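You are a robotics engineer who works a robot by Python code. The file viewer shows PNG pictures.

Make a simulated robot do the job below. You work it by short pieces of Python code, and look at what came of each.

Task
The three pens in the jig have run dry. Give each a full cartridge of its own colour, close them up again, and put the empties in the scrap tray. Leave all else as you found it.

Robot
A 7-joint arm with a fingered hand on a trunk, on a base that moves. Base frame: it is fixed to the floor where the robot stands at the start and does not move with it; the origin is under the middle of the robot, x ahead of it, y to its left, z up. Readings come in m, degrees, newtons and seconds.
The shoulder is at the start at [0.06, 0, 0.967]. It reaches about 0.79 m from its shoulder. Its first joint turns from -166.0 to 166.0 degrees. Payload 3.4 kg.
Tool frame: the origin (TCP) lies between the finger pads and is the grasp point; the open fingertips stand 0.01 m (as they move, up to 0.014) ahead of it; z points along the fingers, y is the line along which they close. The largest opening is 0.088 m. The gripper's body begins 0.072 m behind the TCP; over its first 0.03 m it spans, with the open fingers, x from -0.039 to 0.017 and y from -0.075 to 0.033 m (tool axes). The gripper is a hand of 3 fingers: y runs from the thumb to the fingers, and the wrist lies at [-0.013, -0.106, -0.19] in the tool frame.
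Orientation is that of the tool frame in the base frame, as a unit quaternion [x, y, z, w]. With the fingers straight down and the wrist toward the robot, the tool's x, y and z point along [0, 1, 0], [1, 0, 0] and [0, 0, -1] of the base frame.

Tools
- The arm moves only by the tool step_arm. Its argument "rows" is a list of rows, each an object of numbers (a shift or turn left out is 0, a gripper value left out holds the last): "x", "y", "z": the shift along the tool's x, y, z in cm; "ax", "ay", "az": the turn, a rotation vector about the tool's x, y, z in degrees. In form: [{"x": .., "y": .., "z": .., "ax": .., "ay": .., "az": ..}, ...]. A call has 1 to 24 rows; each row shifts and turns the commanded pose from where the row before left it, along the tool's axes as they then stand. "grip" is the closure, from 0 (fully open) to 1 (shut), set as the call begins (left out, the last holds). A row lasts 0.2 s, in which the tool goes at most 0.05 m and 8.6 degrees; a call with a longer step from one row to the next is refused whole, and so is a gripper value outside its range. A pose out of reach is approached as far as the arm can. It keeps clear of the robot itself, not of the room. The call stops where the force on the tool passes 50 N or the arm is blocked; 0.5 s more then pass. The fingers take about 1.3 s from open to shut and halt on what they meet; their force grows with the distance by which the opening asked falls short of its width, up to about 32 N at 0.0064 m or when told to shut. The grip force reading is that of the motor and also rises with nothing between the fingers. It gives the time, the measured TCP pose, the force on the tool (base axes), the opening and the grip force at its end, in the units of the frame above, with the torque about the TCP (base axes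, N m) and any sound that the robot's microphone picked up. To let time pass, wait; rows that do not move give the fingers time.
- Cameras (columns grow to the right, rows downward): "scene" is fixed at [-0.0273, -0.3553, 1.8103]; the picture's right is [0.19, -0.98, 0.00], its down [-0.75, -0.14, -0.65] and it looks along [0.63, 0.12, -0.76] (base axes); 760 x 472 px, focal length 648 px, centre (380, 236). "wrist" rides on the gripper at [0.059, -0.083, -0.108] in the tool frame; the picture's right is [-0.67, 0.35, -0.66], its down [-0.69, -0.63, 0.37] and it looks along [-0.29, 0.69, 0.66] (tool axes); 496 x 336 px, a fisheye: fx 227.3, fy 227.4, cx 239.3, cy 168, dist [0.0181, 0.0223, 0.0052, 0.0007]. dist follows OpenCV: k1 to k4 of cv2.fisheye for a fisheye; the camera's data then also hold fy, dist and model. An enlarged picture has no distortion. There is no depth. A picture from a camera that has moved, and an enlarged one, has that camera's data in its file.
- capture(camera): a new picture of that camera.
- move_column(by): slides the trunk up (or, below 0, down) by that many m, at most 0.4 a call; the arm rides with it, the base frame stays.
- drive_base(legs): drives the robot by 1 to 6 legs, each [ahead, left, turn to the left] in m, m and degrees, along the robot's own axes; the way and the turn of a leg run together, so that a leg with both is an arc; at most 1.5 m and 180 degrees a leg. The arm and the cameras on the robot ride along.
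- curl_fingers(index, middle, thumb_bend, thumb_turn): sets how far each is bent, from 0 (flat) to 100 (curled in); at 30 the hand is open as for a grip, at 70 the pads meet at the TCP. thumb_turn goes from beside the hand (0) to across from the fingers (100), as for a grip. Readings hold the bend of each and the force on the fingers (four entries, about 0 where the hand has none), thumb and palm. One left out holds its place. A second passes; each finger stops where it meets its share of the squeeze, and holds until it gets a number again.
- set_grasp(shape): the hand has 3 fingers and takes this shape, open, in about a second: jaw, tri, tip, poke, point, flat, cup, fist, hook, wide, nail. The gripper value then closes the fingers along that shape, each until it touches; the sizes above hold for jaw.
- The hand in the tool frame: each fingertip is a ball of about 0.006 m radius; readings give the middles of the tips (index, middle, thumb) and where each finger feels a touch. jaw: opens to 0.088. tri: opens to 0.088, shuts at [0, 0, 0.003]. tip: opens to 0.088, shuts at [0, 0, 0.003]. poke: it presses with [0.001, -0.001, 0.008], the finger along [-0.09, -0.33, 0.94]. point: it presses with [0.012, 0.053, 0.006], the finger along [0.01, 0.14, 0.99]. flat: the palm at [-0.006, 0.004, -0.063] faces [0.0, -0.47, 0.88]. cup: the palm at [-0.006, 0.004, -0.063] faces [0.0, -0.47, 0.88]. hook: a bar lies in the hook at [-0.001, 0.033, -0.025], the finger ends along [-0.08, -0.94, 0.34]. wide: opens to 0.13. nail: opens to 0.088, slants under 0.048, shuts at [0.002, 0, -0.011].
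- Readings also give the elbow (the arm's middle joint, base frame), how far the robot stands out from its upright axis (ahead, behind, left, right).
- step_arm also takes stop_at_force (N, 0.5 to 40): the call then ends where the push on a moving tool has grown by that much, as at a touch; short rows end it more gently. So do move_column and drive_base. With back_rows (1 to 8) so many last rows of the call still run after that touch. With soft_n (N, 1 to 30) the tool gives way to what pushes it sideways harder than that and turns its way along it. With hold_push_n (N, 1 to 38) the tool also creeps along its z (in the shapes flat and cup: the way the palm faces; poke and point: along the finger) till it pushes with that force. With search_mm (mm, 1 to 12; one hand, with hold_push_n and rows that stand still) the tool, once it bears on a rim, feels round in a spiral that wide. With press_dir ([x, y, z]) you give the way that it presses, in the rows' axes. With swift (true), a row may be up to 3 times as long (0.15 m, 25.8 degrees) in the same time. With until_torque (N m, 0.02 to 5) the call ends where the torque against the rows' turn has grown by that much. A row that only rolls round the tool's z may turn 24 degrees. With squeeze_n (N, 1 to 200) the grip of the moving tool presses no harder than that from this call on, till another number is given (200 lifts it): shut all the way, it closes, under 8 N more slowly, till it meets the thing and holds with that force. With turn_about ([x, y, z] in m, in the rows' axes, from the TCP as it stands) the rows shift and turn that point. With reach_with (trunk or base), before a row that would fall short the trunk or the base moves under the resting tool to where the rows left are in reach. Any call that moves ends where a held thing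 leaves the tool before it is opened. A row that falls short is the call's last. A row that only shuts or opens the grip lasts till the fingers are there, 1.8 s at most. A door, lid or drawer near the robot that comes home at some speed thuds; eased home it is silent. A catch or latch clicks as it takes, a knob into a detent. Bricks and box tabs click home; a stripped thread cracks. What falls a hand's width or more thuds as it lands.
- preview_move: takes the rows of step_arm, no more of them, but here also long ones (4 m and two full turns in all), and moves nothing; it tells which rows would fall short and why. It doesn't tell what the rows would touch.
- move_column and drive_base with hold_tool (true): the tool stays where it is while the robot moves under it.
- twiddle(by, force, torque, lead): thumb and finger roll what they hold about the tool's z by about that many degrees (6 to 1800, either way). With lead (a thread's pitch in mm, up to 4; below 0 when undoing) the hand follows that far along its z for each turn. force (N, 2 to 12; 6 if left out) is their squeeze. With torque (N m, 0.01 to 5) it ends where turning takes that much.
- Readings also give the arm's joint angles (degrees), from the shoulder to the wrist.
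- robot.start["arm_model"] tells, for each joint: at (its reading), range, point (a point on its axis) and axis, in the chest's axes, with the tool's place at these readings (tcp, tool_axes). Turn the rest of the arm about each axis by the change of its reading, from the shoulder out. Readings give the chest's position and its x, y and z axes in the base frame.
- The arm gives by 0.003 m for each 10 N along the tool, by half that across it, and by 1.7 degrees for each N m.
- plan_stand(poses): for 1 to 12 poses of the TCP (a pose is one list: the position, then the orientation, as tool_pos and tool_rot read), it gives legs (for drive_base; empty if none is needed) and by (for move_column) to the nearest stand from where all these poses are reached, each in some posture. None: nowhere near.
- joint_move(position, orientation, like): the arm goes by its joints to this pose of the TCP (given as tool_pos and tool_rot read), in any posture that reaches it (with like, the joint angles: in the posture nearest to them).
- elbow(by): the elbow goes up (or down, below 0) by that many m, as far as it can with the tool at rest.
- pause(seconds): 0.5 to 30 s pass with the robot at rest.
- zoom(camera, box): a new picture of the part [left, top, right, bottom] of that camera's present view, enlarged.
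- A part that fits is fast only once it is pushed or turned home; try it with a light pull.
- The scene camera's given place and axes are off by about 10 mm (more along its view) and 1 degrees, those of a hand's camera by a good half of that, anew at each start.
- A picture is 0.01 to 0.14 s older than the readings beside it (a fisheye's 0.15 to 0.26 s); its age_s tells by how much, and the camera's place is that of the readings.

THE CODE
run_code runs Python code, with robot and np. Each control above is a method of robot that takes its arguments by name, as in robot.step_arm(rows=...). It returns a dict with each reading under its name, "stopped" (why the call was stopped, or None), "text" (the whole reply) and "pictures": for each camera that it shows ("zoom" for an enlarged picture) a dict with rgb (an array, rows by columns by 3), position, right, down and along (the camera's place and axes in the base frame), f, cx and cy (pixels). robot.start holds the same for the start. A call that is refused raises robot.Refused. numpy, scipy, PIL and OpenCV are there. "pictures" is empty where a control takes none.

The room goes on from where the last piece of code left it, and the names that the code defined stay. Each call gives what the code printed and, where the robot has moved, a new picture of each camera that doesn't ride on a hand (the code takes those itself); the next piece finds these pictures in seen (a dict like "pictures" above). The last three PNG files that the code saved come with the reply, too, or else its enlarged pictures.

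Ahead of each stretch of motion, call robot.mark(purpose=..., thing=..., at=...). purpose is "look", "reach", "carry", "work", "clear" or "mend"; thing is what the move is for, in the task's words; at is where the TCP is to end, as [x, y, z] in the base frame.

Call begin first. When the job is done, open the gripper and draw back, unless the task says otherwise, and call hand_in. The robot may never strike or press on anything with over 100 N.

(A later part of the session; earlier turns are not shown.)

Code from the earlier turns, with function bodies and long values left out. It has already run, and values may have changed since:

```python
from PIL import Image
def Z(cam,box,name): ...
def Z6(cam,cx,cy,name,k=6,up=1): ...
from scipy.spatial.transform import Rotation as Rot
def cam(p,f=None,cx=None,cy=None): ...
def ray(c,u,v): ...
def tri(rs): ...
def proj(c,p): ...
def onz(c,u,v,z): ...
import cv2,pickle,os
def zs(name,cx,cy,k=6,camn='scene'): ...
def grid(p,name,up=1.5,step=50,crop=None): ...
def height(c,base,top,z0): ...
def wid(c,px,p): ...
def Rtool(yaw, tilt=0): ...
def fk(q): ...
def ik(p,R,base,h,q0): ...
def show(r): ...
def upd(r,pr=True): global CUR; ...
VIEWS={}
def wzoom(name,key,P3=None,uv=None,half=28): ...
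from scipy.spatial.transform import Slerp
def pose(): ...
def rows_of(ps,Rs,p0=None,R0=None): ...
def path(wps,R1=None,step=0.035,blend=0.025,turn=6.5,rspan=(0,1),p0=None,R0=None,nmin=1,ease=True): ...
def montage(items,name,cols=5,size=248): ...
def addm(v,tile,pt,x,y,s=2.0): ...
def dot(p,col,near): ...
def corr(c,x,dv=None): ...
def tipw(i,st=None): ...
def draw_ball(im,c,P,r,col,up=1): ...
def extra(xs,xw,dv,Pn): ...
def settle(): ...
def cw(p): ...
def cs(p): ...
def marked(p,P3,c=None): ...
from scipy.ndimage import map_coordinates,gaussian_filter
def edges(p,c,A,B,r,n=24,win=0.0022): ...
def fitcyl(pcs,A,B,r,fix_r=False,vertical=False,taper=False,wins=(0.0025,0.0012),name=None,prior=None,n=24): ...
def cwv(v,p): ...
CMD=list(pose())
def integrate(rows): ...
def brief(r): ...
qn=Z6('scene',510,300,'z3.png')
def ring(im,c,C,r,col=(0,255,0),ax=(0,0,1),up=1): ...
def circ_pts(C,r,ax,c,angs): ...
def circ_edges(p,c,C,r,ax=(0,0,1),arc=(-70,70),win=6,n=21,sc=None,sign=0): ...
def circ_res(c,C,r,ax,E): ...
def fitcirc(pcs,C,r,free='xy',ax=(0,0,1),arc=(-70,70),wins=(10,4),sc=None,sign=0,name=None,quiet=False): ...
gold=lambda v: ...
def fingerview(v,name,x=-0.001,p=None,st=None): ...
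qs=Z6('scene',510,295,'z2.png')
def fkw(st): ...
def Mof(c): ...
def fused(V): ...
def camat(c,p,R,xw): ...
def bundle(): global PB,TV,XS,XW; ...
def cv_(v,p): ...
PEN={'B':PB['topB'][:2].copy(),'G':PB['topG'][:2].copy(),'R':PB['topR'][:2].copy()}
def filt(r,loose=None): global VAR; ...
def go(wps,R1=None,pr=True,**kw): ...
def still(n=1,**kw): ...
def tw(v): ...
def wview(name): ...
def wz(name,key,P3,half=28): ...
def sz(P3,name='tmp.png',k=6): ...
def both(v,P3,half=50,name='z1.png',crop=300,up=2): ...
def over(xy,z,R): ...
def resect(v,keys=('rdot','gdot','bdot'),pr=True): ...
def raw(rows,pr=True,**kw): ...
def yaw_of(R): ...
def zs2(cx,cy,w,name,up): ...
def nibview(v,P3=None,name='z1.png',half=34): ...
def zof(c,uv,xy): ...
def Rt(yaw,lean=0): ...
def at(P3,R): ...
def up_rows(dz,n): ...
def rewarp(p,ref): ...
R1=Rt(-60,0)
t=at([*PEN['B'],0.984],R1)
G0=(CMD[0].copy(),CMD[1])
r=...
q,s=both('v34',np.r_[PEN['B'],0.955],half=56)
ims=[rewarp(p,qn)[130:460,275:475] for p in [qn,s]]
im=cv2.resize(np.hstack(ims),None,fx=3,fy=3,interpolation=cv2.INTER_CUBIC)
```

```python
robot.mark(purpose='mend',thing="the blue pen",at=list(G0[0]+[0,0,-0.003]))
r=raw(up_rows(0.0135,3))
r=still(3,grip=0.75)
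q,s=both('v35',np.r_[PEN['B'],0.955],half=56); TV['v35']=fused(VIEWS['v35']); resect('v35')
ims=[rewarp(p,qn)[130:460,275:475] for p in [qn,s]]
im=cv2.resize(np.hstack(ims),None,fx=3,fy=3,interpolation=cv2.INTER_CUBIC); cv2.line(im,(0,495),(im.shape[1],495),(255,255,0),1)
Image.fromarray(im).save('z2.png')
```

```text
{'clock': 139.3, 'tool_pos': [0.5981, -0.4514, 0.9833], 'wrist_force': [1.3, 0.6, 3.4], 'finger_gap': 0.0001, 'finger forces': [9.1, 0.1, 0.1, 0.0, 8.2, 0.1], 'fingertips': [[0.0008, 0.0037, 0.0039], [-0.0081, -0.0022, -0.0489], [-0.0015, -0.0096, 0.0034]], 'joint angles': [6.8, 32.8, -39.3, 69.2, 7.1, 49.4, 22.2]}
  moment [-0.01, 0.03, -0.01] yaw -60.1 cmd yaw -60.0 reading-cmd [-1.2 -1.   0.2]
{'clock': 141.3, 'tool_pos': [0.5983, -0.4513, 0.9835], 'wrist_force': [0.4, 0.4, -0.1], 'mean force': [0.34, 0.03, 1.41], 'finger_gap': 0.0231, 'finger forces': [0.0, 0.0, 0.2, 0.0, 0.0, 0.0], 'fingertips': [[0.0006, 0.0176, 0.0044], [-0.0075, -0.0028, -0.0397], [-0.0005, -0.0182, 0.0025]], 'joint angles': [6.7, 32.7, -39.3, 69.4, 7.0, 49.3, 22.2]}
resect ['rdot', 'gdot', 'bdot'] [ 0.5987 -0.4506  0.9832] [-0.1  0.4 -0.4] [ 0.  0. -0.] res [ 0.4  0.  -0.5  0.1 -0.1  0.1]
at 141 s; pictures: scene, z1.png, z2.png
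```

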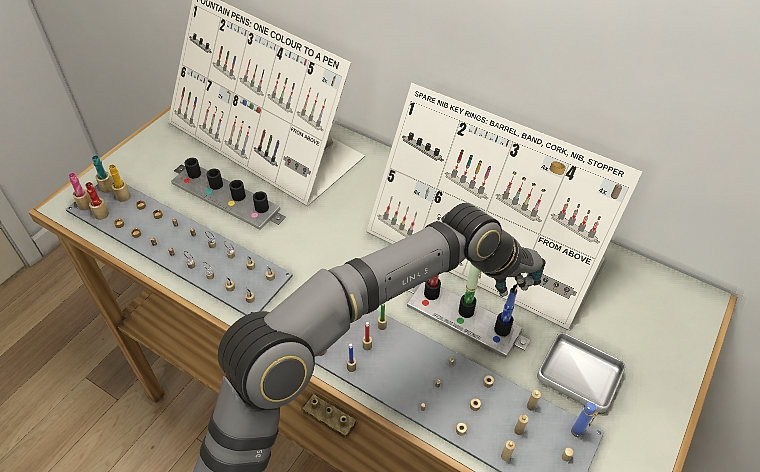

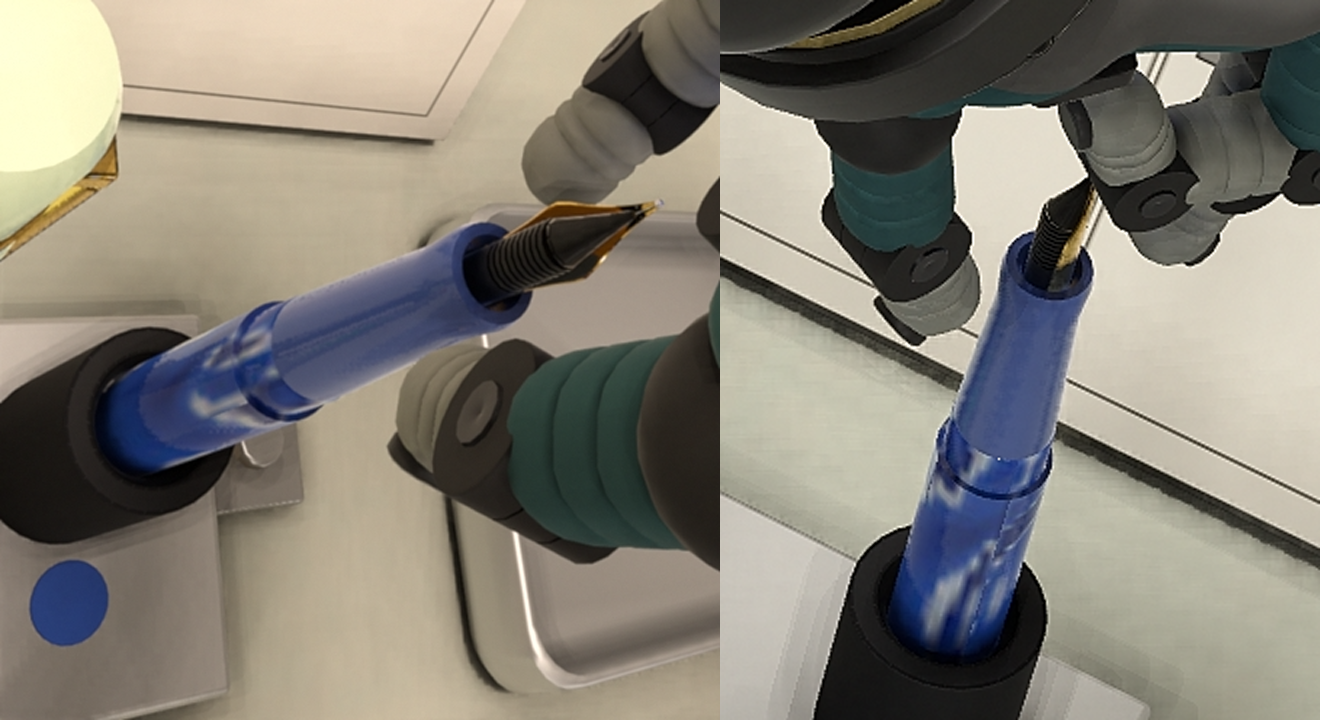

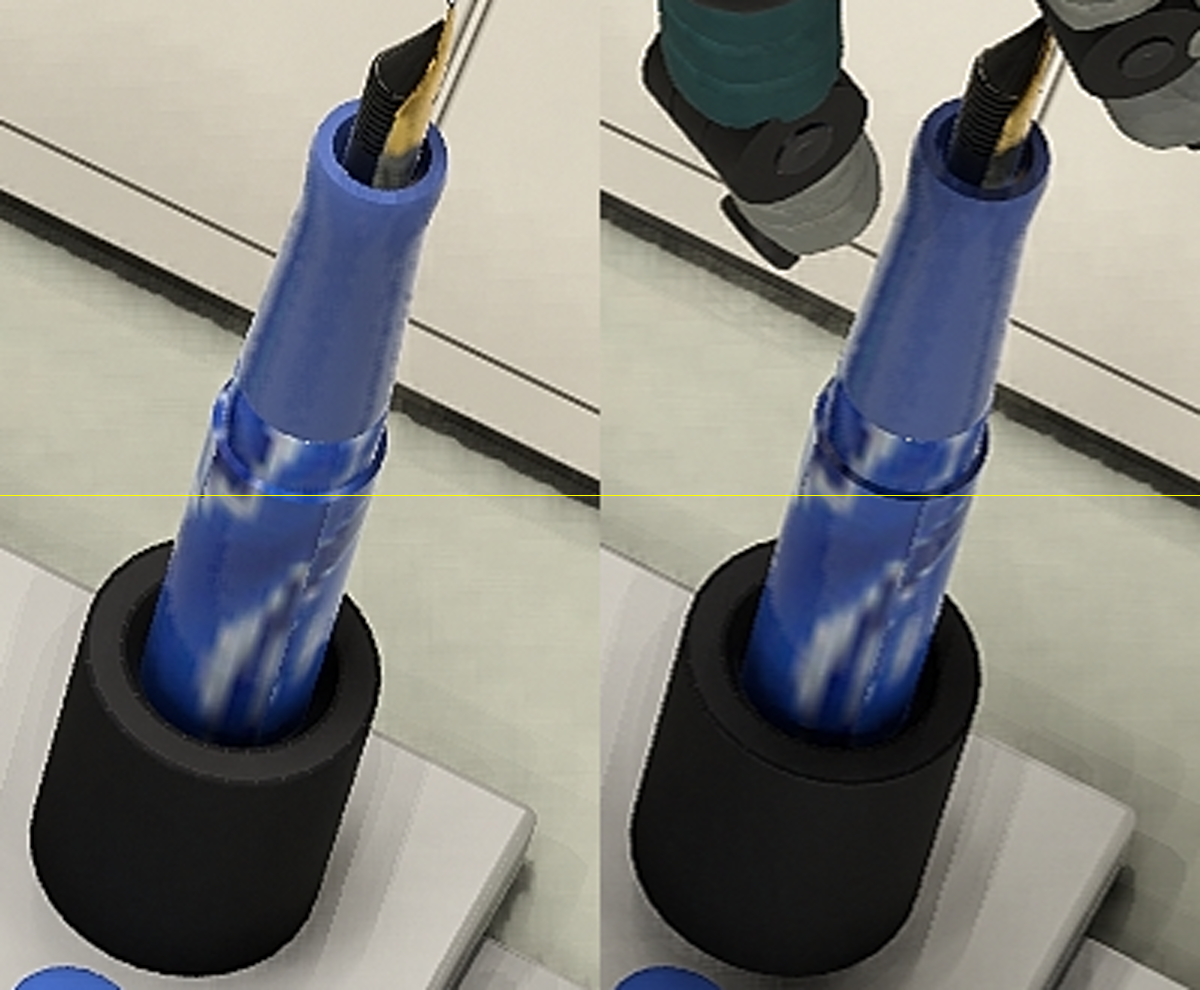

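```python
for n,p in [('first',qn),('v8',qs),('v17b',VIEWS['v17b']['scene']),('v24',VIEWS['v24']['scene']),('v33',VIEWS['v33']['scene']),('v35',VIEWS['v35']['scene'])]:
    im=gaussian_filter(rewarp(p,qn).astype(float),(0.7,0.7,0)); out=[]
    for y in (235,255,320):
        row=im[y-4:y+5,:,0]-im[y-4:y+5,:,2]; e=[]
        for k in range(9):
            g=np.gradient(row[k]); i=375+np.argmax(g[375:430]); w=np.maximum(g[i-2:i+3],0)**2; e.append((np.arange(i-2,i+3)*w).sum()/w.sum())
        out.append(round(np.mean(e),2))
    col=im[260:290,378:388,0].mean(1); g=np.gradient(col); i=int(np.argmax(g[8:22]))+8; w=np.maximum(g[i-2:i+3],0)**2
    col2=im[186:205,398:404,2].mean(1); g2=np.gradient(col2); j=int(np.argmax(g2[2:-3]))+2
    print(n,'right edge',out,'junction row',round(260+(np.arange(i-2,i+3)*w).sum()/w.sum(),2),'rim',186+j)
ims=[rewarp(p,qn)[150:320,335:440] for p in [VIEWS['v24']['scene'],VIEWS['v33']['scene'],VIEWS['v35']['scene']]]
im=cv2.resize(np.hstack(ims),None,fx=4.5,fy=4.5,interpolation=cv2.INTER_CUBIC)
for y in (218,572,660): cv2.line(im,(0,y),(im.shape[1],y),(255,255,0),1)
Image.fromarray(im).save('z2.png')
```

```text
first right edge [np.float64(409.78), np.float64(405.75), np.float64(390.29)] junction row 272.42 rim 193
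v8 right edge [np.float64(409.52), np.float64(405.64), np.float64(390.32)] junction row 267.58 rim 197
v17b right edge [np.float64(409.38), np.float64(405.4), np.float64(390.18)] junction row 280.44 rim 197
v24 right edge [np.float64(409.52), np.float64(405.61), np.float64(390.43)] junction row 280.06 rim 197
v33 right edge [np.float64(410.88), np.float64(406.95), np.float64(390.87)] junction row 278.01 rim 189
v35 right edge [np.float64(410.33), np.float64(406.29), np.float64(390.75)] junction row 280.14 rim 196
at 141 s; pictures: z2.png
```

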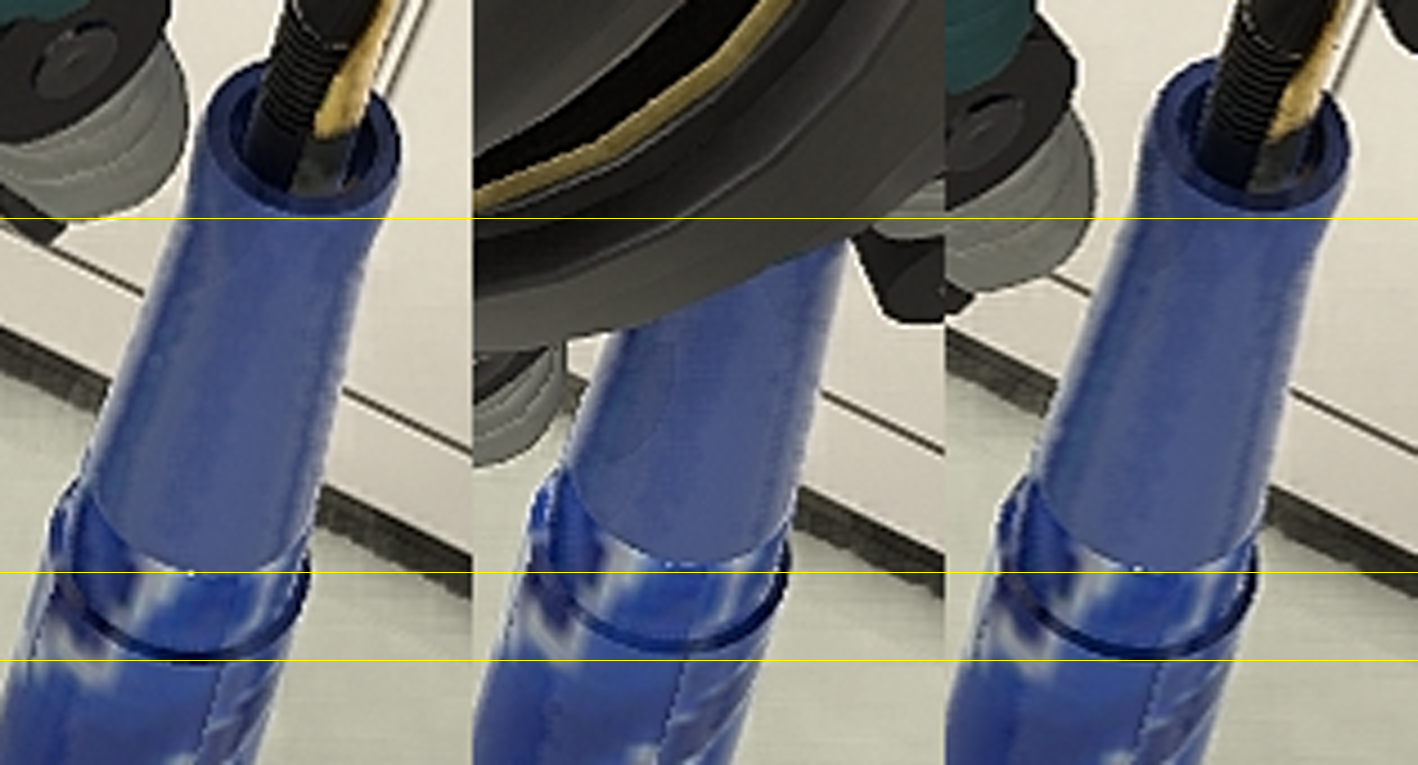

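```python
CMD[0]=(CMD[0]+TV['v35'][0])/2
R1=Rt(-70,0); t=at([*PEN['B'],0.971],R1)
robot.mark(purpose='work',thing="the blue pen's grip section",at=list(t))
r=go([t],R1,step=0.005,turn=5,ease=False)
r=still(1,grip=1,squeeze_n=16); G0=(CMD[0].copy(),CMD[1])
r=raw(up_rows(0.0035,2)+[{},{}])
q,s=both('v36',np.r_[PEN['B'],0.955],half=56)
```

```text
{'clock': 142.4, 'tool_pos': [0.5993, -0.4506, 0.976], 'wrist_force': [-0.4, 0.7, -0.1], 'finger_gap': 0.0231, 'finger forces': [0.0, 0.2, 0.0, 0.1, 0.0, 0.0], 'fingertips': [[0.0006, 0.0176, 0.0044], [-0.0075, -0.0028, -0.0397], [-0.0005, -0.0182, 0.0025]], 'joint angles': [3.3, 36.6, -43.7, 67.3, 4.6, 52.7, 34.4]}
  rows 3 est [ 0.5993 -0.4508  0.9743] reading-cmd [-0.   0.2  2.3] [ 0.02 -0.11  0.15]
{'clock': 143.9, 'tool_pos': [0.5992, -0.4508, 0.9762], 'wrist_force': [0.1, -0.6, 1.3], 'mean force': [0.06, -0.32, 0.2], 'finger_gap': 0.0064, 'finger forces': [15.1, 0.0, 0.1, 0.0, 14.9, 0.1], 'fingertips': [[0.0013, 0.0071, 0.0031], [-0.0082, -0.0021, -0.0452], [0.0001, -0.0111, 0.0024]], 'joint angles': [3.3, 36.6, -43.7, 67.3, 4.5, 52.7, 34.4]}
{'clock': 144.8, 'tool_pos': [0.5984, -0.4517, 0.9774], 'wrist_force': [0.1, 0.1, -0.6], 'mean force': [-0.27, 0.44, -0.22], 'finger_gap': 0.0054, 'finger forces': [14.7, 0.0, 0.0, 0.0, 14.7, 0.0], 'fingertips': [[0.0024, 0.0079, 0.0039], [-0.008, -0.0021, -0.0492], [0.0001, -0.0111, 0.0024]], 'joint angles': [3.6, 36.7, -43.6, 66.7, 4.6, 53.2, 34.2]}
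  moment [-0.04, 0.0, 0.02] yaw -70.0 cmd yaw -70.0 reading-cmd [-0.9 -0.9 -0.4]
at 145 s; pictures: scene, z1.png
```

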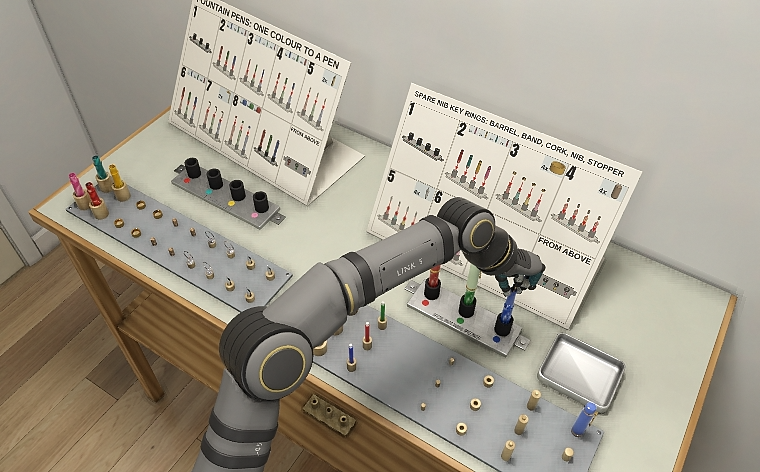

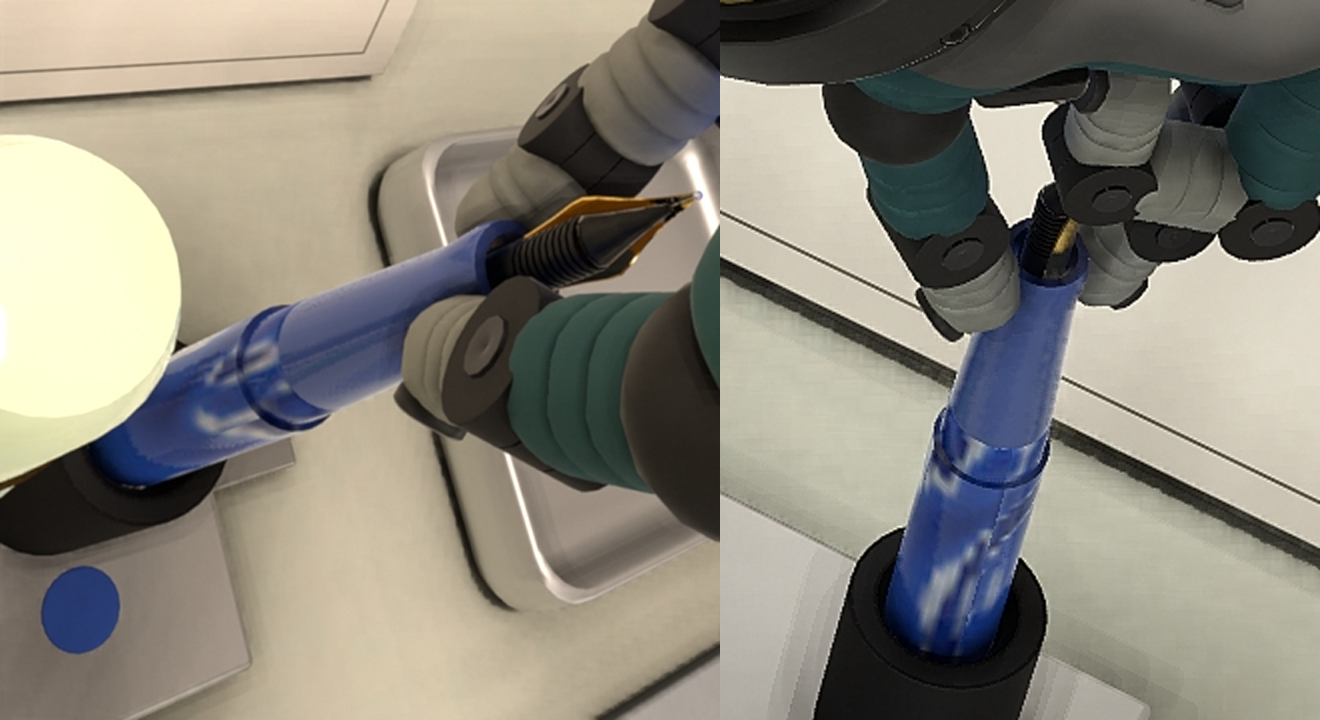

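```python
robot.mark(purpose='mend',thing="the blue pen",at=list(G0[0]+[0,0,0.045]))
r=go([G0[0]+[0,0,0.045]],step=0.012,grip=1,squeeze_n=10)
q,s=both('v37',np.r_[PEN['B'],0.915],half=40,crop=220); TV['v37']=fused(VIEWS['v37']); resect('v37')
im=(255*(s['rgb'][150:400,280:480]/255.)**0.55).astype(np.uint8); Image.fromarray(im).resize((800,1000),Image.LANCZOS).save('z2.png')
```

```text
{'clock': 146.3, 'tool_pos': [0.5996, -0.451, 1.0181], 'wrist_force': [-0.2, 0.0, -0.6], 'finger_gap': 0.0067, 'finger forces': [9.2, 0.0, 0.1, 0.1, 9.3, 0.0], 'fingertips': [[0.0015, 0.0078, 0.0037], [-0.0071, -0.0022, -0.0493], [0.0009, -0.0104, 0.0019]], 'joint angles': [6.1, 36.5, -43.2, 58.3, 5.1, 60.7, 32.6]}
  rows 5 est [ 0.5994 -0.4508  1.019 ] reading-cmd [ 0.3 -0.2 -1.2] [-0.12  0.    0.12]
resect ['rdot', 'gdot', 'bdot'] [ 0.5992 -0.4507  1.0185] [ 0.   0.1 -0. ] [ 0. -0. -0.] res [ 0.2 -0.  -0.3 -0.1  0.2  0.1]
at 147 s; pictures: scene, z1.png, z2.png
```

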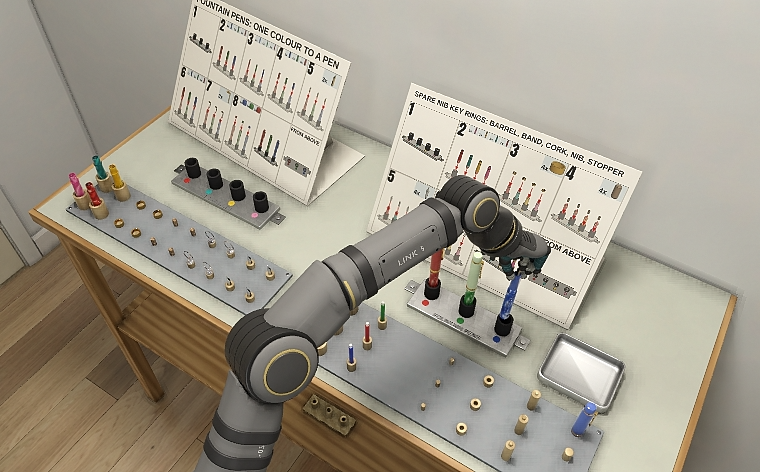

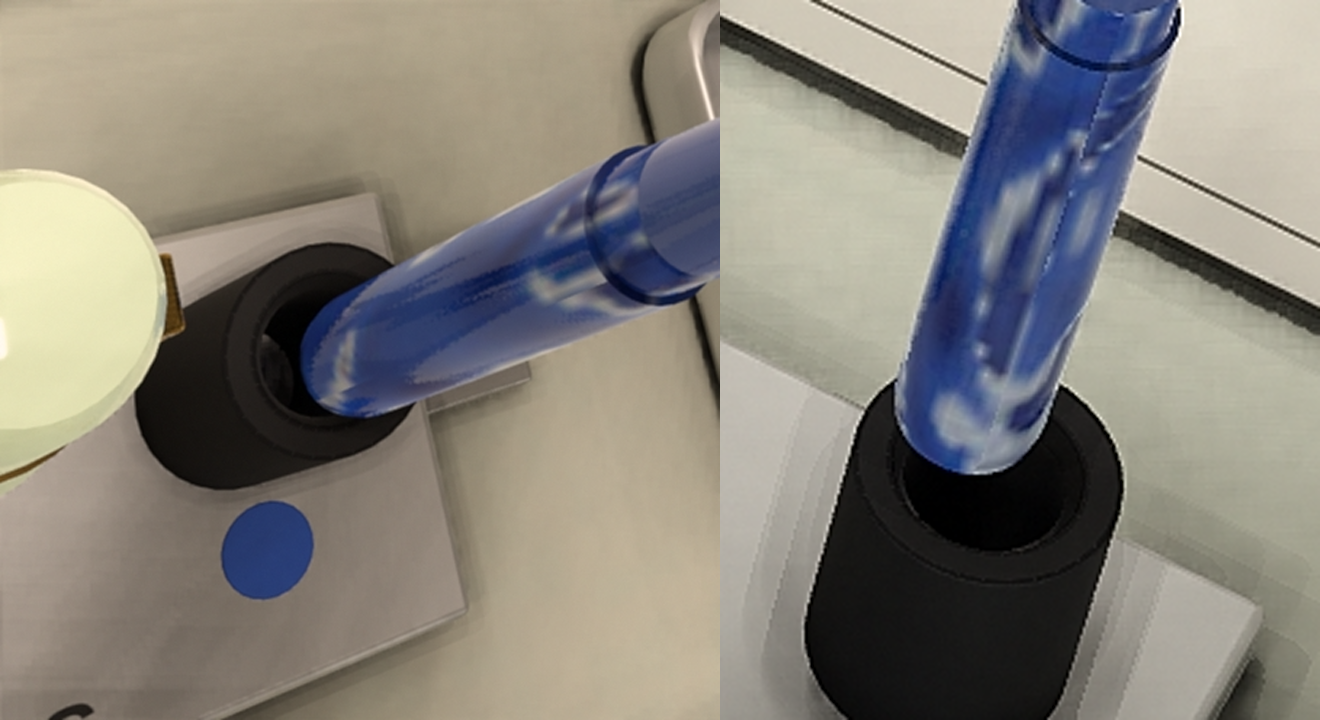

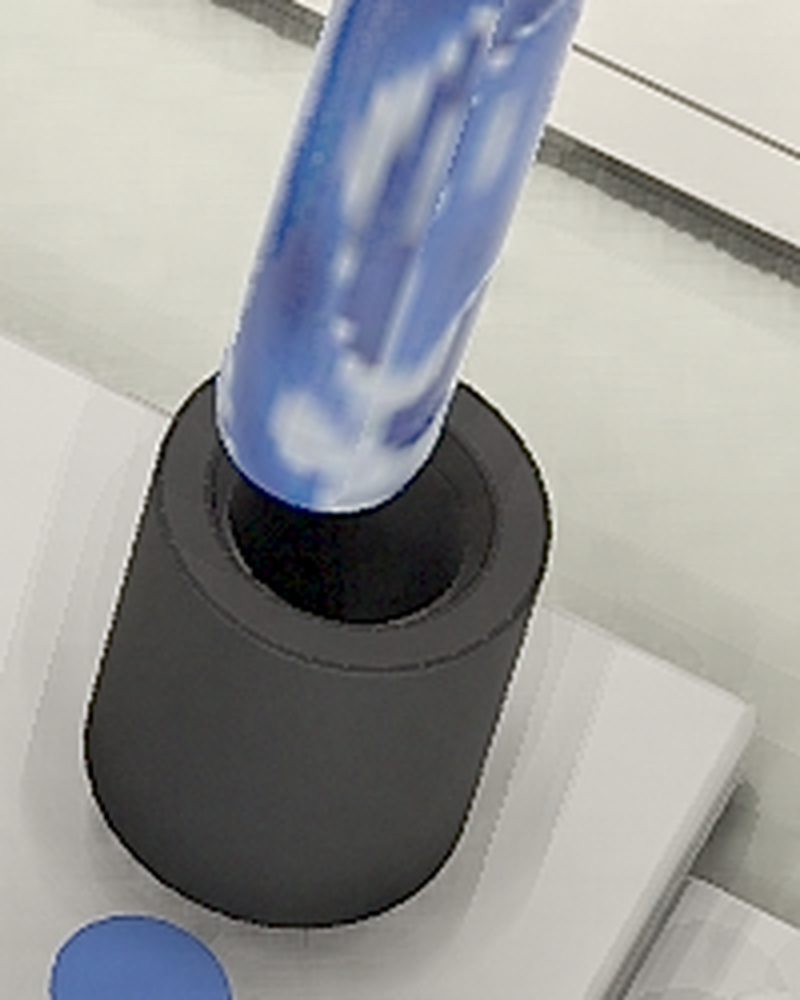

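```python
q=wz('v37','b',np.r_[PEN['B'],0.955],half=50); s=sz(np.r_[PEN['B'],0.945]); os.remove('tmp.png')
A,B,rr=fitcyl([(q,cv_('v37',q)),(s,cs(s))],np.r_[PEN['B']+[0,0.002],0.925],np.r_[PEN['B']+[0,0.001],0.968],(0.0074,0.0078),taper=True,wins=(0.004,0.002,0.001),name='z1.png',n=30)
ax=(B-A)/np.linalg.norm(B-A); print('at pinch',B+ax*(1.016-B[2]),'at bottom',B+ax*(0.906-B[2]),'pinch',TV['v37'][0]+TV['v37'][1].apply([0.0012,-0.0013,0.003]))
Cs,rs=fitcirc([(VIEWS['v37']['zooms']['a'],cv_('v37',VIEWS['v37']['zooms']['a'])),(s,cs(s))],np.r_[PEN['B'],0.8607],0.0136,free='xyr',arc=(-75,75),name='z2.png')
```

```text
fit [ 0.5991 -0.4467  0.925 ] [ 0.5994 -0.4476  0.968 ] dia mm [15.3432 15.3808] n 119 inl 82 tilt [ 0.4666 -1.1345]
at pinch [ 0.5998 -0.4485  1.016 ] at bottom [ 0.5989 -0.4464  0.906 ] pinch [ 0.5999 -0.4491  1.0155]
circle [ 0.5995 -0.4501  0.8607] dia mm 27.86 n 40 inl 35
at 147 s; pictures: z1.png, z2.png
```

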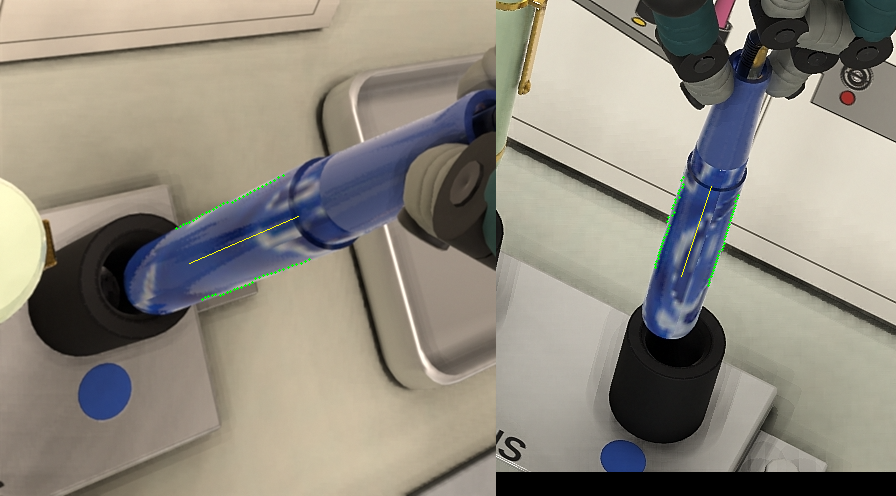

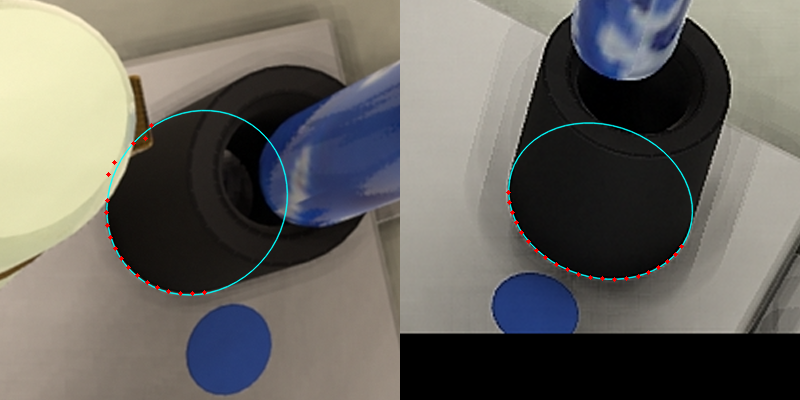

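```python
def aligned(A,B,xy,zp):
    """commanded pose at which the held axis A-B stands upright over xy, its point at height zp staying at that height"""
    ax=(B-A)/np.linalg.norm(B-A); Pv=B+ax*(zp-B[2])/ax[2]
    w=np.cross(ax,[0,0,1.]); dR=Rot.from_rotvec(w)
    return np.r_[xy[:2],zp]+dR.apply(CMD[0]-Pv),dR*CMD[1]
CMD[0]=TV['v37'][0].copy()
t,R1=aligned(A,B,Cs,1.016)
robot.mark(purpose='mend',thing="the blue pen",at=list(t+[0,0,-0.046]))
r=go([t+[0,0,-0.006],t+[0,0,-0.036]],R1,step=0.006,blend=0.002,rspan=(0,0.15),ease=False,stop_at_force=5)
if not r['stopped']:
    r=raw(up_rows(-0.018,6)+[{}],grip=1,squeeze_n=18,stop_at_force=12)
print(CMD[0]-t)
q,s=both('v38',np.r_[PEN['B'],0.945],half=56)
```

```text
{'clock': 148.4, 'tool_pos': [0.5986, -0.4518, 0.9818], 'wrist_force': [1.3, 0.0, -0.7], 'finger_gap': 0.0054, 'finger forces': [9.2, 0.0, 0.0, 0.0, 9.2, 0.0], 'fingertips': [[0.0012, 0.0076, 0.0038], [-0.0071, -0.0022, -0.0493], [0.0009, -0.0104, 0.0019]], 'joint angles': [3.2, 36.1, -43.8, 66.8, 3.5, 52.9, 34.6]}
  rows 7 est [ 0.5989 -0.4521  0.9824] reading-cmd [-0.3  0.4 -0.7] [0.14 0.31 0.11]
{'clock': 150.0, 'tool_pos': [0.599, -0.453, 0.9734], 'wrist_force': [-0.5, -0.1, 11.8], 'finger_gap': 0.0051, 'finger forces': [18.6, 0.0, 0.0, 0.0, 18.4, 0.0], 'fingertips': [[0.0011, 0.0072, 0.0043], [-0.0071, -0.0022, -0.0493], [0.0009, -0.0104, 0.0019]], 'joint angles': [2.5, 36.2, -43.9, 69.2, 3.3, 50.3, 35.3]}
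  moment [0.01, -0.01, 0.01] yaw -69.8 cmd yaw -69.9 reading-cmd [ 0.1 -0.9  9. ]
[-0.0001  0.0001 -0.0542]
at 150 s; pictures: scene, z1.png
```

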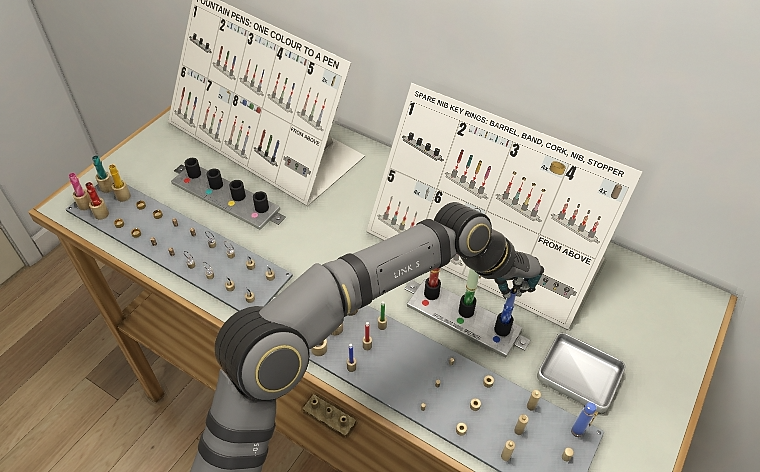

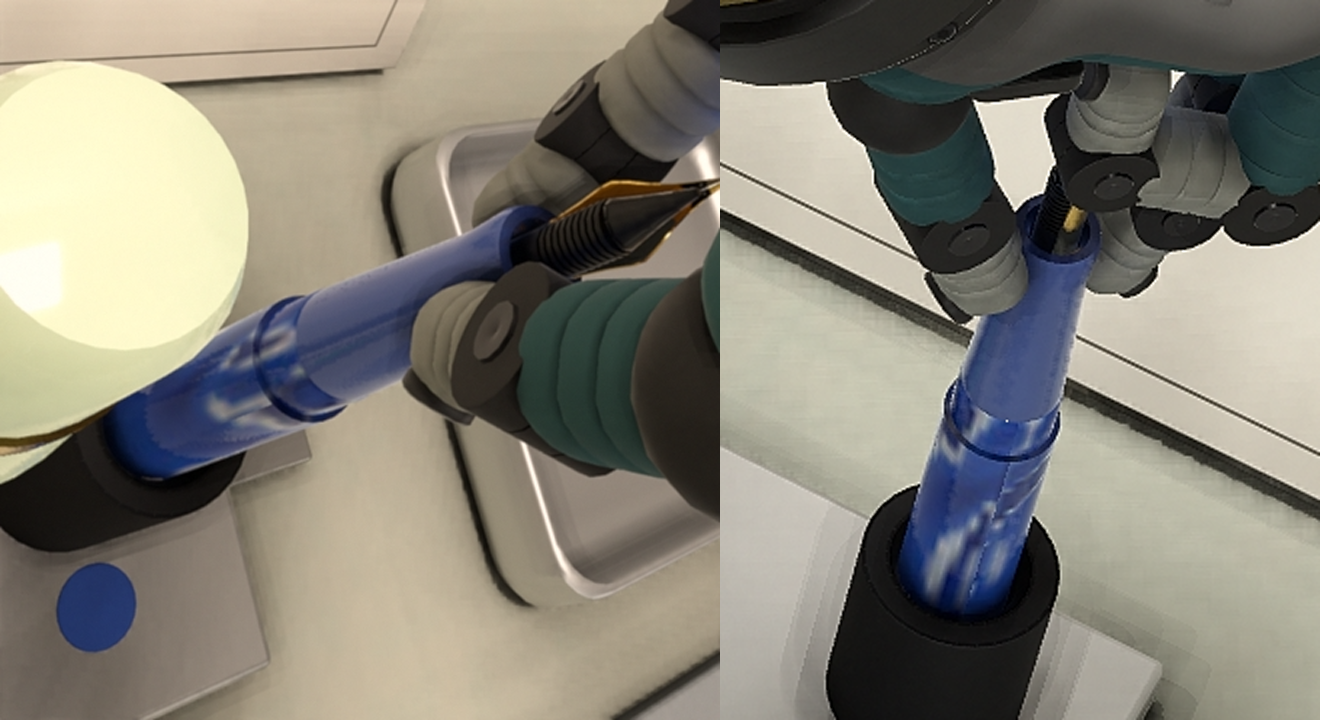

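```python
robot.mark(purpose='mend',thing="the blue pen",at=list(CMD[0]+[0,0,0.012]))
r=raw(up_rows(0.012,3)+[{},{}]); print(r['text'])
q,s=both('v39',np.r_[PEN['B'],0.945],half=56)
```

```text
{'clock': 151.1, 'tool_pos': [0.5985, -0.4525, 0.9772], 'wrist_force': [0.2, -0.1, -0.1], 'mean force': [-0.49, 0.0, -0.26], 'finger_gap': 0.0047, 'finger forces': [17.0, 0.0, 0.0, 0.0, 17.2, 0.1], 'fingertips': [[0.0011, 0.0072, 0.0043], [-0.0071, -0.0022, -0.0493], [0.0009, -0.0104, 0.0019]], 'joint angles': [3.1, 36.2, -43.7, 67.8, 3.4, 51.8, 34.8]}
  moment [0.0, 0.02, 0.01] yaw -70.0 cmd yaw -69.9 reading-cmd [-0.4 -0.4  0.8]
clock: 151.1
tool_pos: [0.5985, -0.4525, 0.9772]
tool_rot: [0.985, 0.174, 0.001, 0.009]
wrist_force: [0.2, -0.1, -0.1]
mean force: [-0.49, 0.0, -0.26]
moment: [0.0, 0.02, 0.01]
finger_gap: 0.0047
grasp_force: 18.2
shape: tip
bend: [67.0, 100.0, 66.0, 100.0]
finger forces: [17.0, 0.0, 0.0, 0.0, 17.2, 0.1]
fingertips: [[0.0011, 0.0072, 0.0043], [-0.0071, -0.0022, -0.0493], [0.0009, -0.0104, 0.0019]]
touch: [[0.0007, 0.0049, 0.004], -, [0.0008, -0.007, 0.0022]]
joint angles: [3.1, 36.2, -43.7, 67.8, 3.4, 51.8, 34.8]
elbow: [0.3102, -0.1508, 1.1628]
joints allow a turn about the tool's z of: [40.0, -90.0]
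trunk travel left (down, up): [-0.44, 0.15]
robot x, y, heading: [0.0797, -0.1176, -0.0]
stands out: [0.557, 0.276, 0.27, 0.372]
chest position: [0.0795, -0.1193, 0.966]
chest axes: [[1.0, 0.0, 0.0001], [0.0, 1.0, -0.0001], [-0.0001, 0.0001, 1.0]]
at 151 s; pictures: scene, z1.png
```

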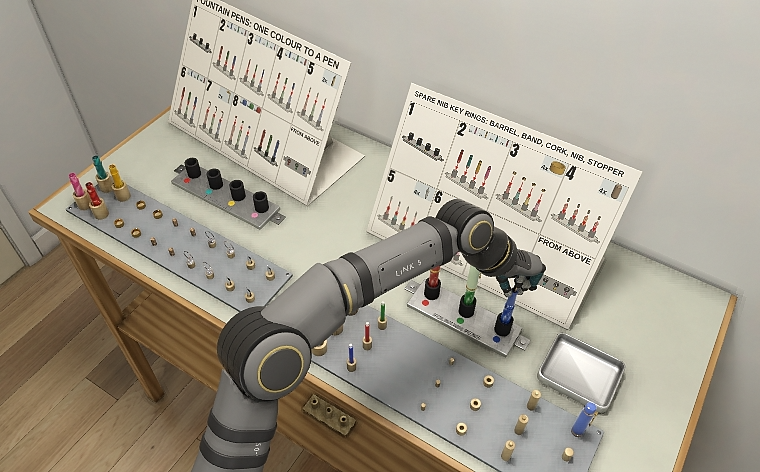

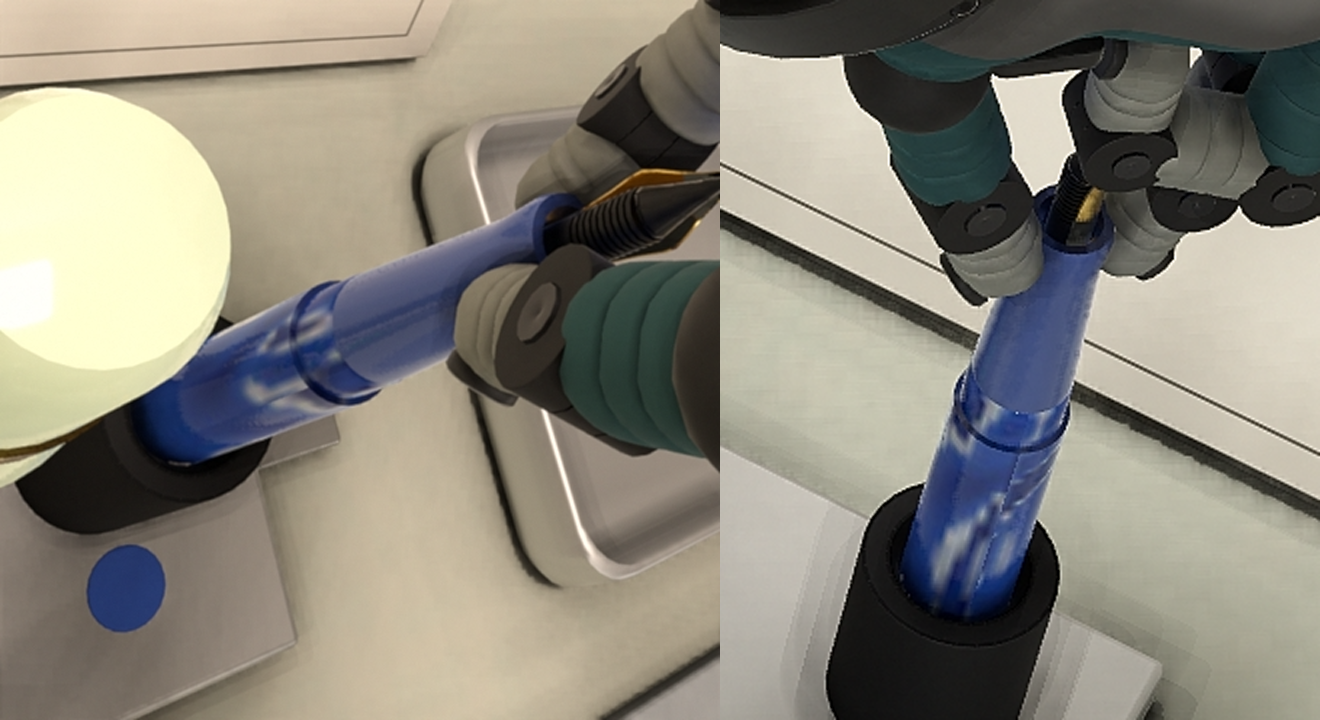

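```python
robot.mark(purpose='mend',thing="the blue pen",at=list(CMD[0]+[0,0,-0.003]))
r=raw(up_rows(-0.003,1))
r=still(3,grip=0.76)
r=upd(robot.pause(seconds=1.5),False); brief(r)
q,s=both('v40',np.r_[PEN['B'],0.955],half=56); TV['v40']=fused(VIEWS['v40']); resect('v40')
def barrelpose(n,p):
    im=gaussian_filter(rewarp(p,qn).astype(float),(0.7,0.7,0)); out=[]
    for y in (235,255,320):
        row=im[y-4:y+5,:,0]-im[y-4:y+5,:,2]; e=[]
        for k in range(9):
            g=np.gradient(row[k]); i=375+np.argmax(g[375:430]); w=np.maximum(g[i-2:i+3],0)**2; e.append((np.arange(i-2,i+3)*w).sum()/w.sum())
        out.append(round(float(np.mean(e)),2))
    col=im[290:302,378:388,2].mean(1); i=int(np.argmin(col[2:-2]))+2; w=(col.max()-col[i-2:i+3])**2
    print(n,'right edge',out,'bead row',round(290+(np.arange(i-2,i+3)*w).sum()/w.sum(),2))
for n in ['v17b','v24','v33','v35','v40']: barrelpose(n,VIEWS[n]['scene'])
```

```text
{'clock': 151.9, 'tool_pos': [0.5991, -0.453, 0.9759], 'wrist_force': [-0.9, -0.6, 2.5], 'finger_gap': 0.0047, 'finger forces': [17.3, 0.0, 0.0, 0.1, 17.2, 0.0], 'fingertips': [[0.0011, 0.0072, 0.0043], [-0.0071, -0.0022, -0.0493], [0.0009, -0.0104, 0.0019]], 'joint angles': [3.0, 36.4, -43.7, 68.0, 3.4, 51.5, 35.0]}
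  moment [-0.01, 0.0, 0.0] yaw -69.8 cmd yaw -69.9 reading-cmd [ 0.2 -0.9  2.5]
{'clock': 153.6, 'tool_pos': [0.5995, -0.4526, 0.9737], 'wrist_force': [-0.3, 0.7, -1.1], 'mean force': [-0.2, 0.07, 0.62], 'finger_gap': 0.0229, 'finger forces': [0.0, 0.0, 0.1, 0.1, 0.1, 0.0], 'fingertips': [[-0.0008, 0.0159, 0.0035], [-0.0076, -0.0029, -0.0398], [-0.0004, -0.0169, 0.0025]], 'joint angles': [3.0, 36.4, -43.7, 68.1, 3.4, 51.4, 35.0]}
{'clock': 155.1, 'tool_pos': [0.5995, -0.4526, 0.9737], 'wrist_force': [0.5, -0.2, 0.0], 'mean force': [-0.21, -0.17, -0.12], 'finger_gap': 0.0229, 'finger forces': [0.0, 0.1, 0.0, 0.1, 0.1, 0.0], 'fingertips': [[-0.0008, 0.0159, 0.0035], [-0.0076, -0.0029, -0.0398], [-0.0004, -0.0169, 0.0025]], 'joint angles': [3.0, 36.4, -43.7, 68.1, 3.4, 51.4, 35.0]}
resect ['rdot', 'gdot', 'bdot'] [ 0.5992 -0.4527  0.9737] [ 0.2  0.1 -0.3] [-0. -0. -0.] res [ 0.5 -0.1 -0.2  0.1 -0.1 -0.1]
v17b right edge [409.38, 405.4, 390.18] bead row 295.2
v24 right edge [409.52, 405.61, 390.43] bead row 295.35
v33 right edge [410.88, 406.95, 390.87] bead row 293.2
v35 right edge [410.33, 406.29, 390.75] bead row 294.76
v40 right edge [408.59, 404.54, 388.96] bead row 293.1
at 155 s; pictures: scene, z1.png
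```

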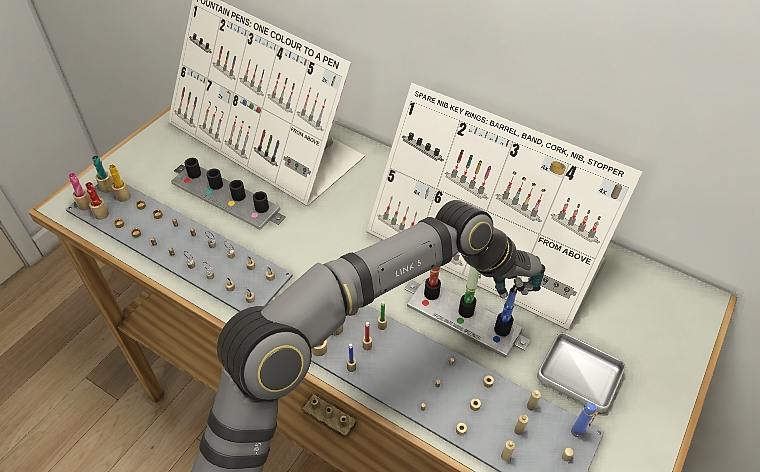

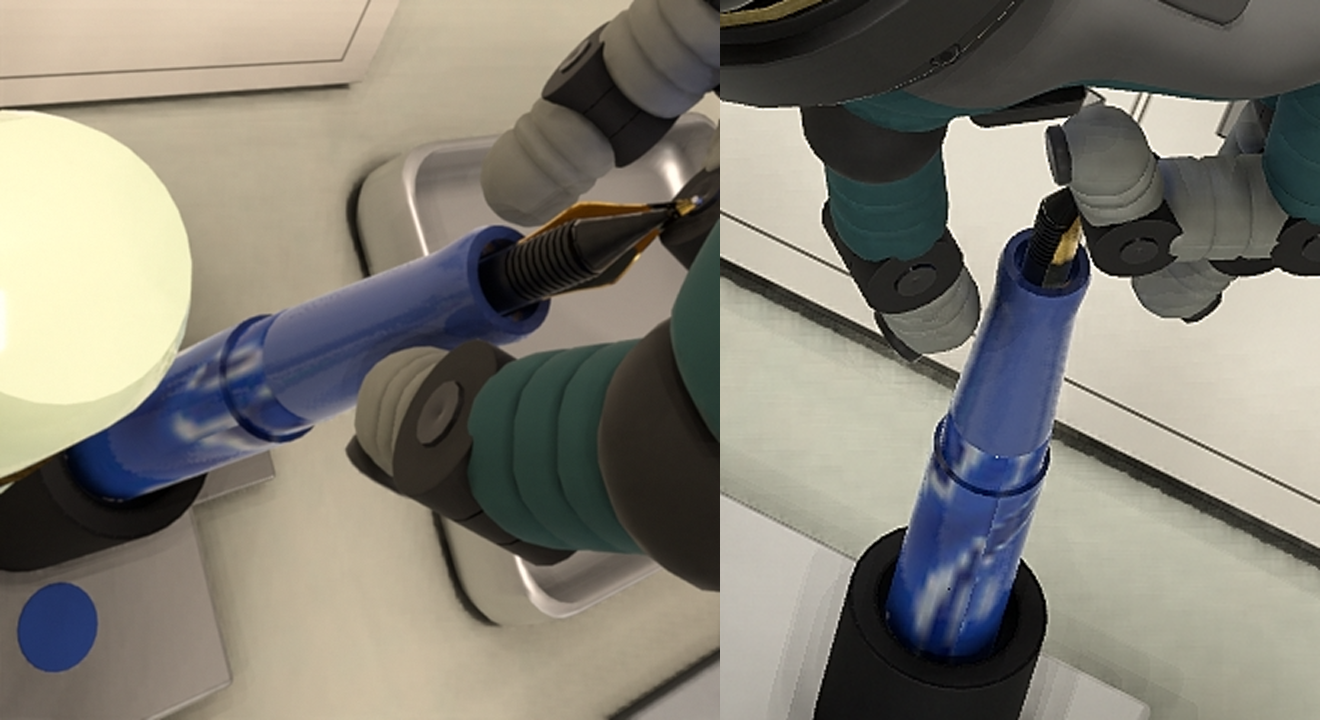

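```python
dark=lambda v: v[:,2]
for v,vv in [('v17b','v17'),('v20','v20'),('v18','v18'),('v33','v33'),('v35','v35'),('v40','v40')]:
    q=VIEWS[v]['zooms']['a']; s=VIEWS[v]['scene']; c=cv_(vv,q)
    print(v,end=' ')
    fitcirc([(q,c),(s,cs(s))],np.r_[PEN['B'],0.9305],0.0075,free='xyz',arc=(-60,60),wins=(7,3),sc=dark,sign=1,name='z1.png' if v=='v18' else 'z2.png')
```

```text
v17b circle [ 0.6008 -0.4504  0.9303] dia mm 15.00 n 30 inl 21
v20 circle [ 0.5995 -0.4504  0.9322] dia mm 15.00 n 41 inl 34
v18 circle [ 0.5996 -0.4505  0.9321] dia mm 15.00 n 39 inl 28
v33 circle [ 0.5998 -0.4491  0.9326] dia mm 15.00 n 26 inl 13
v35 circle [ 0.5999 -0.4506  0.932 ] dia mm 15.00 n 40 inl 29
v40 circle [ 0.5994 -0.45    0.9333] dia mm 15.00 n 40 inl 33
at 155 s; pictures: z1.png, z2.png
```

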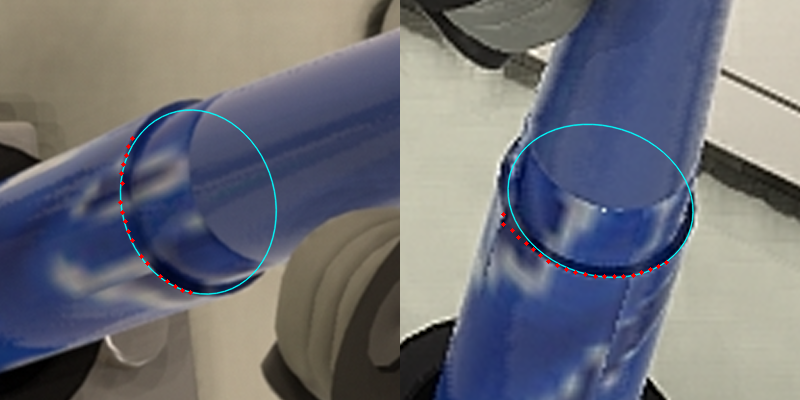

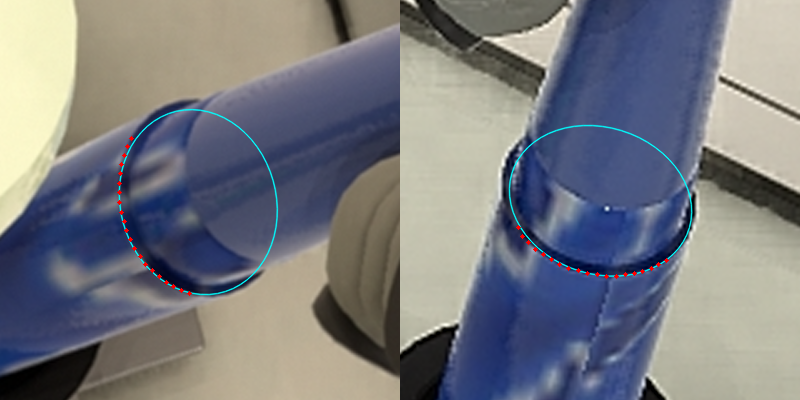

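```python
CMD[0]=(CMD[0]+TV['v40'][0])/2
RS=Rt(-70,9); ZC=0.963; t=at([*PEN['B'],ZC],RS)
robot.mark(purpose='work',thing="the blue pen's grip section",at=list(t))
r=go([t+[0,0,0.006],t],RS,step=0.004,turn=4.5,rspan=(0,0.5),ease=False,stop_at_force=2.5)
r=still(1,grip=1,squeeze_n=14); G0=(CMD[0].copy(),CMD[1])
def leaned(G,xy,head,deg,extra,zp=0.878):
    d=np.array([np.cos(np.radians(head)),np.sin(np.radians(head)),0]); dR=Rot.from_rotvec(np.cross([0,0,1.],d)*np.radians(deg)); Pv=np.r_[xy,zp]
    return Pv+dR.apply(G[0]-Pv)+d*extra,dR*G[1],dR.apply([0,0,1.])
def to(p,R,n=2,tail=2,**kw):
    sl=Slerp([0,1],Rot.concatenate([CMD[1],R])); ts=np.arange(1,n+1)/n
    return raw(rows_of([CMD[0]+(p-CMD[0])*x for x in ts],[sl(x) for x in ts],CMD[0],CMD[1])+[{}]*tail,**kw)
p1,R1,axp=leaned(G0,PEN['B'],-70,3.5,0.003)
r=to(p1,R1,3,stop_at_force=10)
q,s=both('v41',np.r_[PEN['B'],0.935],half=56)
```

```text
{'clock': 156.5, 'tool_pos': [0.5979, -0.452, 0.9659], 'wrist_force': [-0.4, -0.9, -0.7], 'finger_gap': 0.0229, 'finger forces': [0.0, 0.0, 0.0, 0.0, 0.1, 0.0], 'fingertips': [[-0.0008, 0.0159, 0.0035], [-0.0076, -0.0029, -0.0398], [-0.0004, -0.0169, 0.0025]], 'joint angles': [4.5, 31.1, -41.1, 76.5, 8.5, 43.0, 34.0]}
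  rows 5 est [ 0.5987 -0.4512  0.9657] reading-cmd [-1.  -1.   0.3] [ 0.08 -0.19 -0.02]
{'clock': 158.1, 'tool_pos': [0.598, -0.452, 0.9655], 'wrist_force': [0.2, -1.0, 1.0], 'mean force': [-0.21, -0.11, -0.07], 'finger_gap': 0.0094, 'finger forces': [12.7, 0.0, 0.0, 0.1, 12.4, 0.0], 'fingertips': [[0.0008, 0.0103, 0.0037], [-0.0065, -0.0033, -0.045], [0.0004, -0.0086, 0.0027]], 'joint angles': [4.5, 31.2, -41.1, 76.5, 8.5, 43.0, 34.0]}
{'clock': 159.3, 'tool_pos': [0.6013, -0.4574, 0.9651], 'wrist_force': [-1.9, 3.4, 0.1], 'mean force': [-1.6, 3.63, -0.32], 'finger_gap': 0.0092, 'finger forces': [11.4, 0.0, 0.0, 0.1, 14.6, 0.0], 'fingertips': [[0.0019, 0.0079, 0.0027], [-0.0074, -0.0023, -0.0486], [0.0003, -0.0097, 0.0019]], 'joint angles': [9.9, 34.4, -38.2, 69.7, 12.2, 49.0, 31.1]}
  moment [0.04, -0.02, 0.03] yaw -69.8 cmd yaw -70.0 reading-cmd [-0.3  1.6 -0.4]
at 159 s; pictures: scene, z1.png
```

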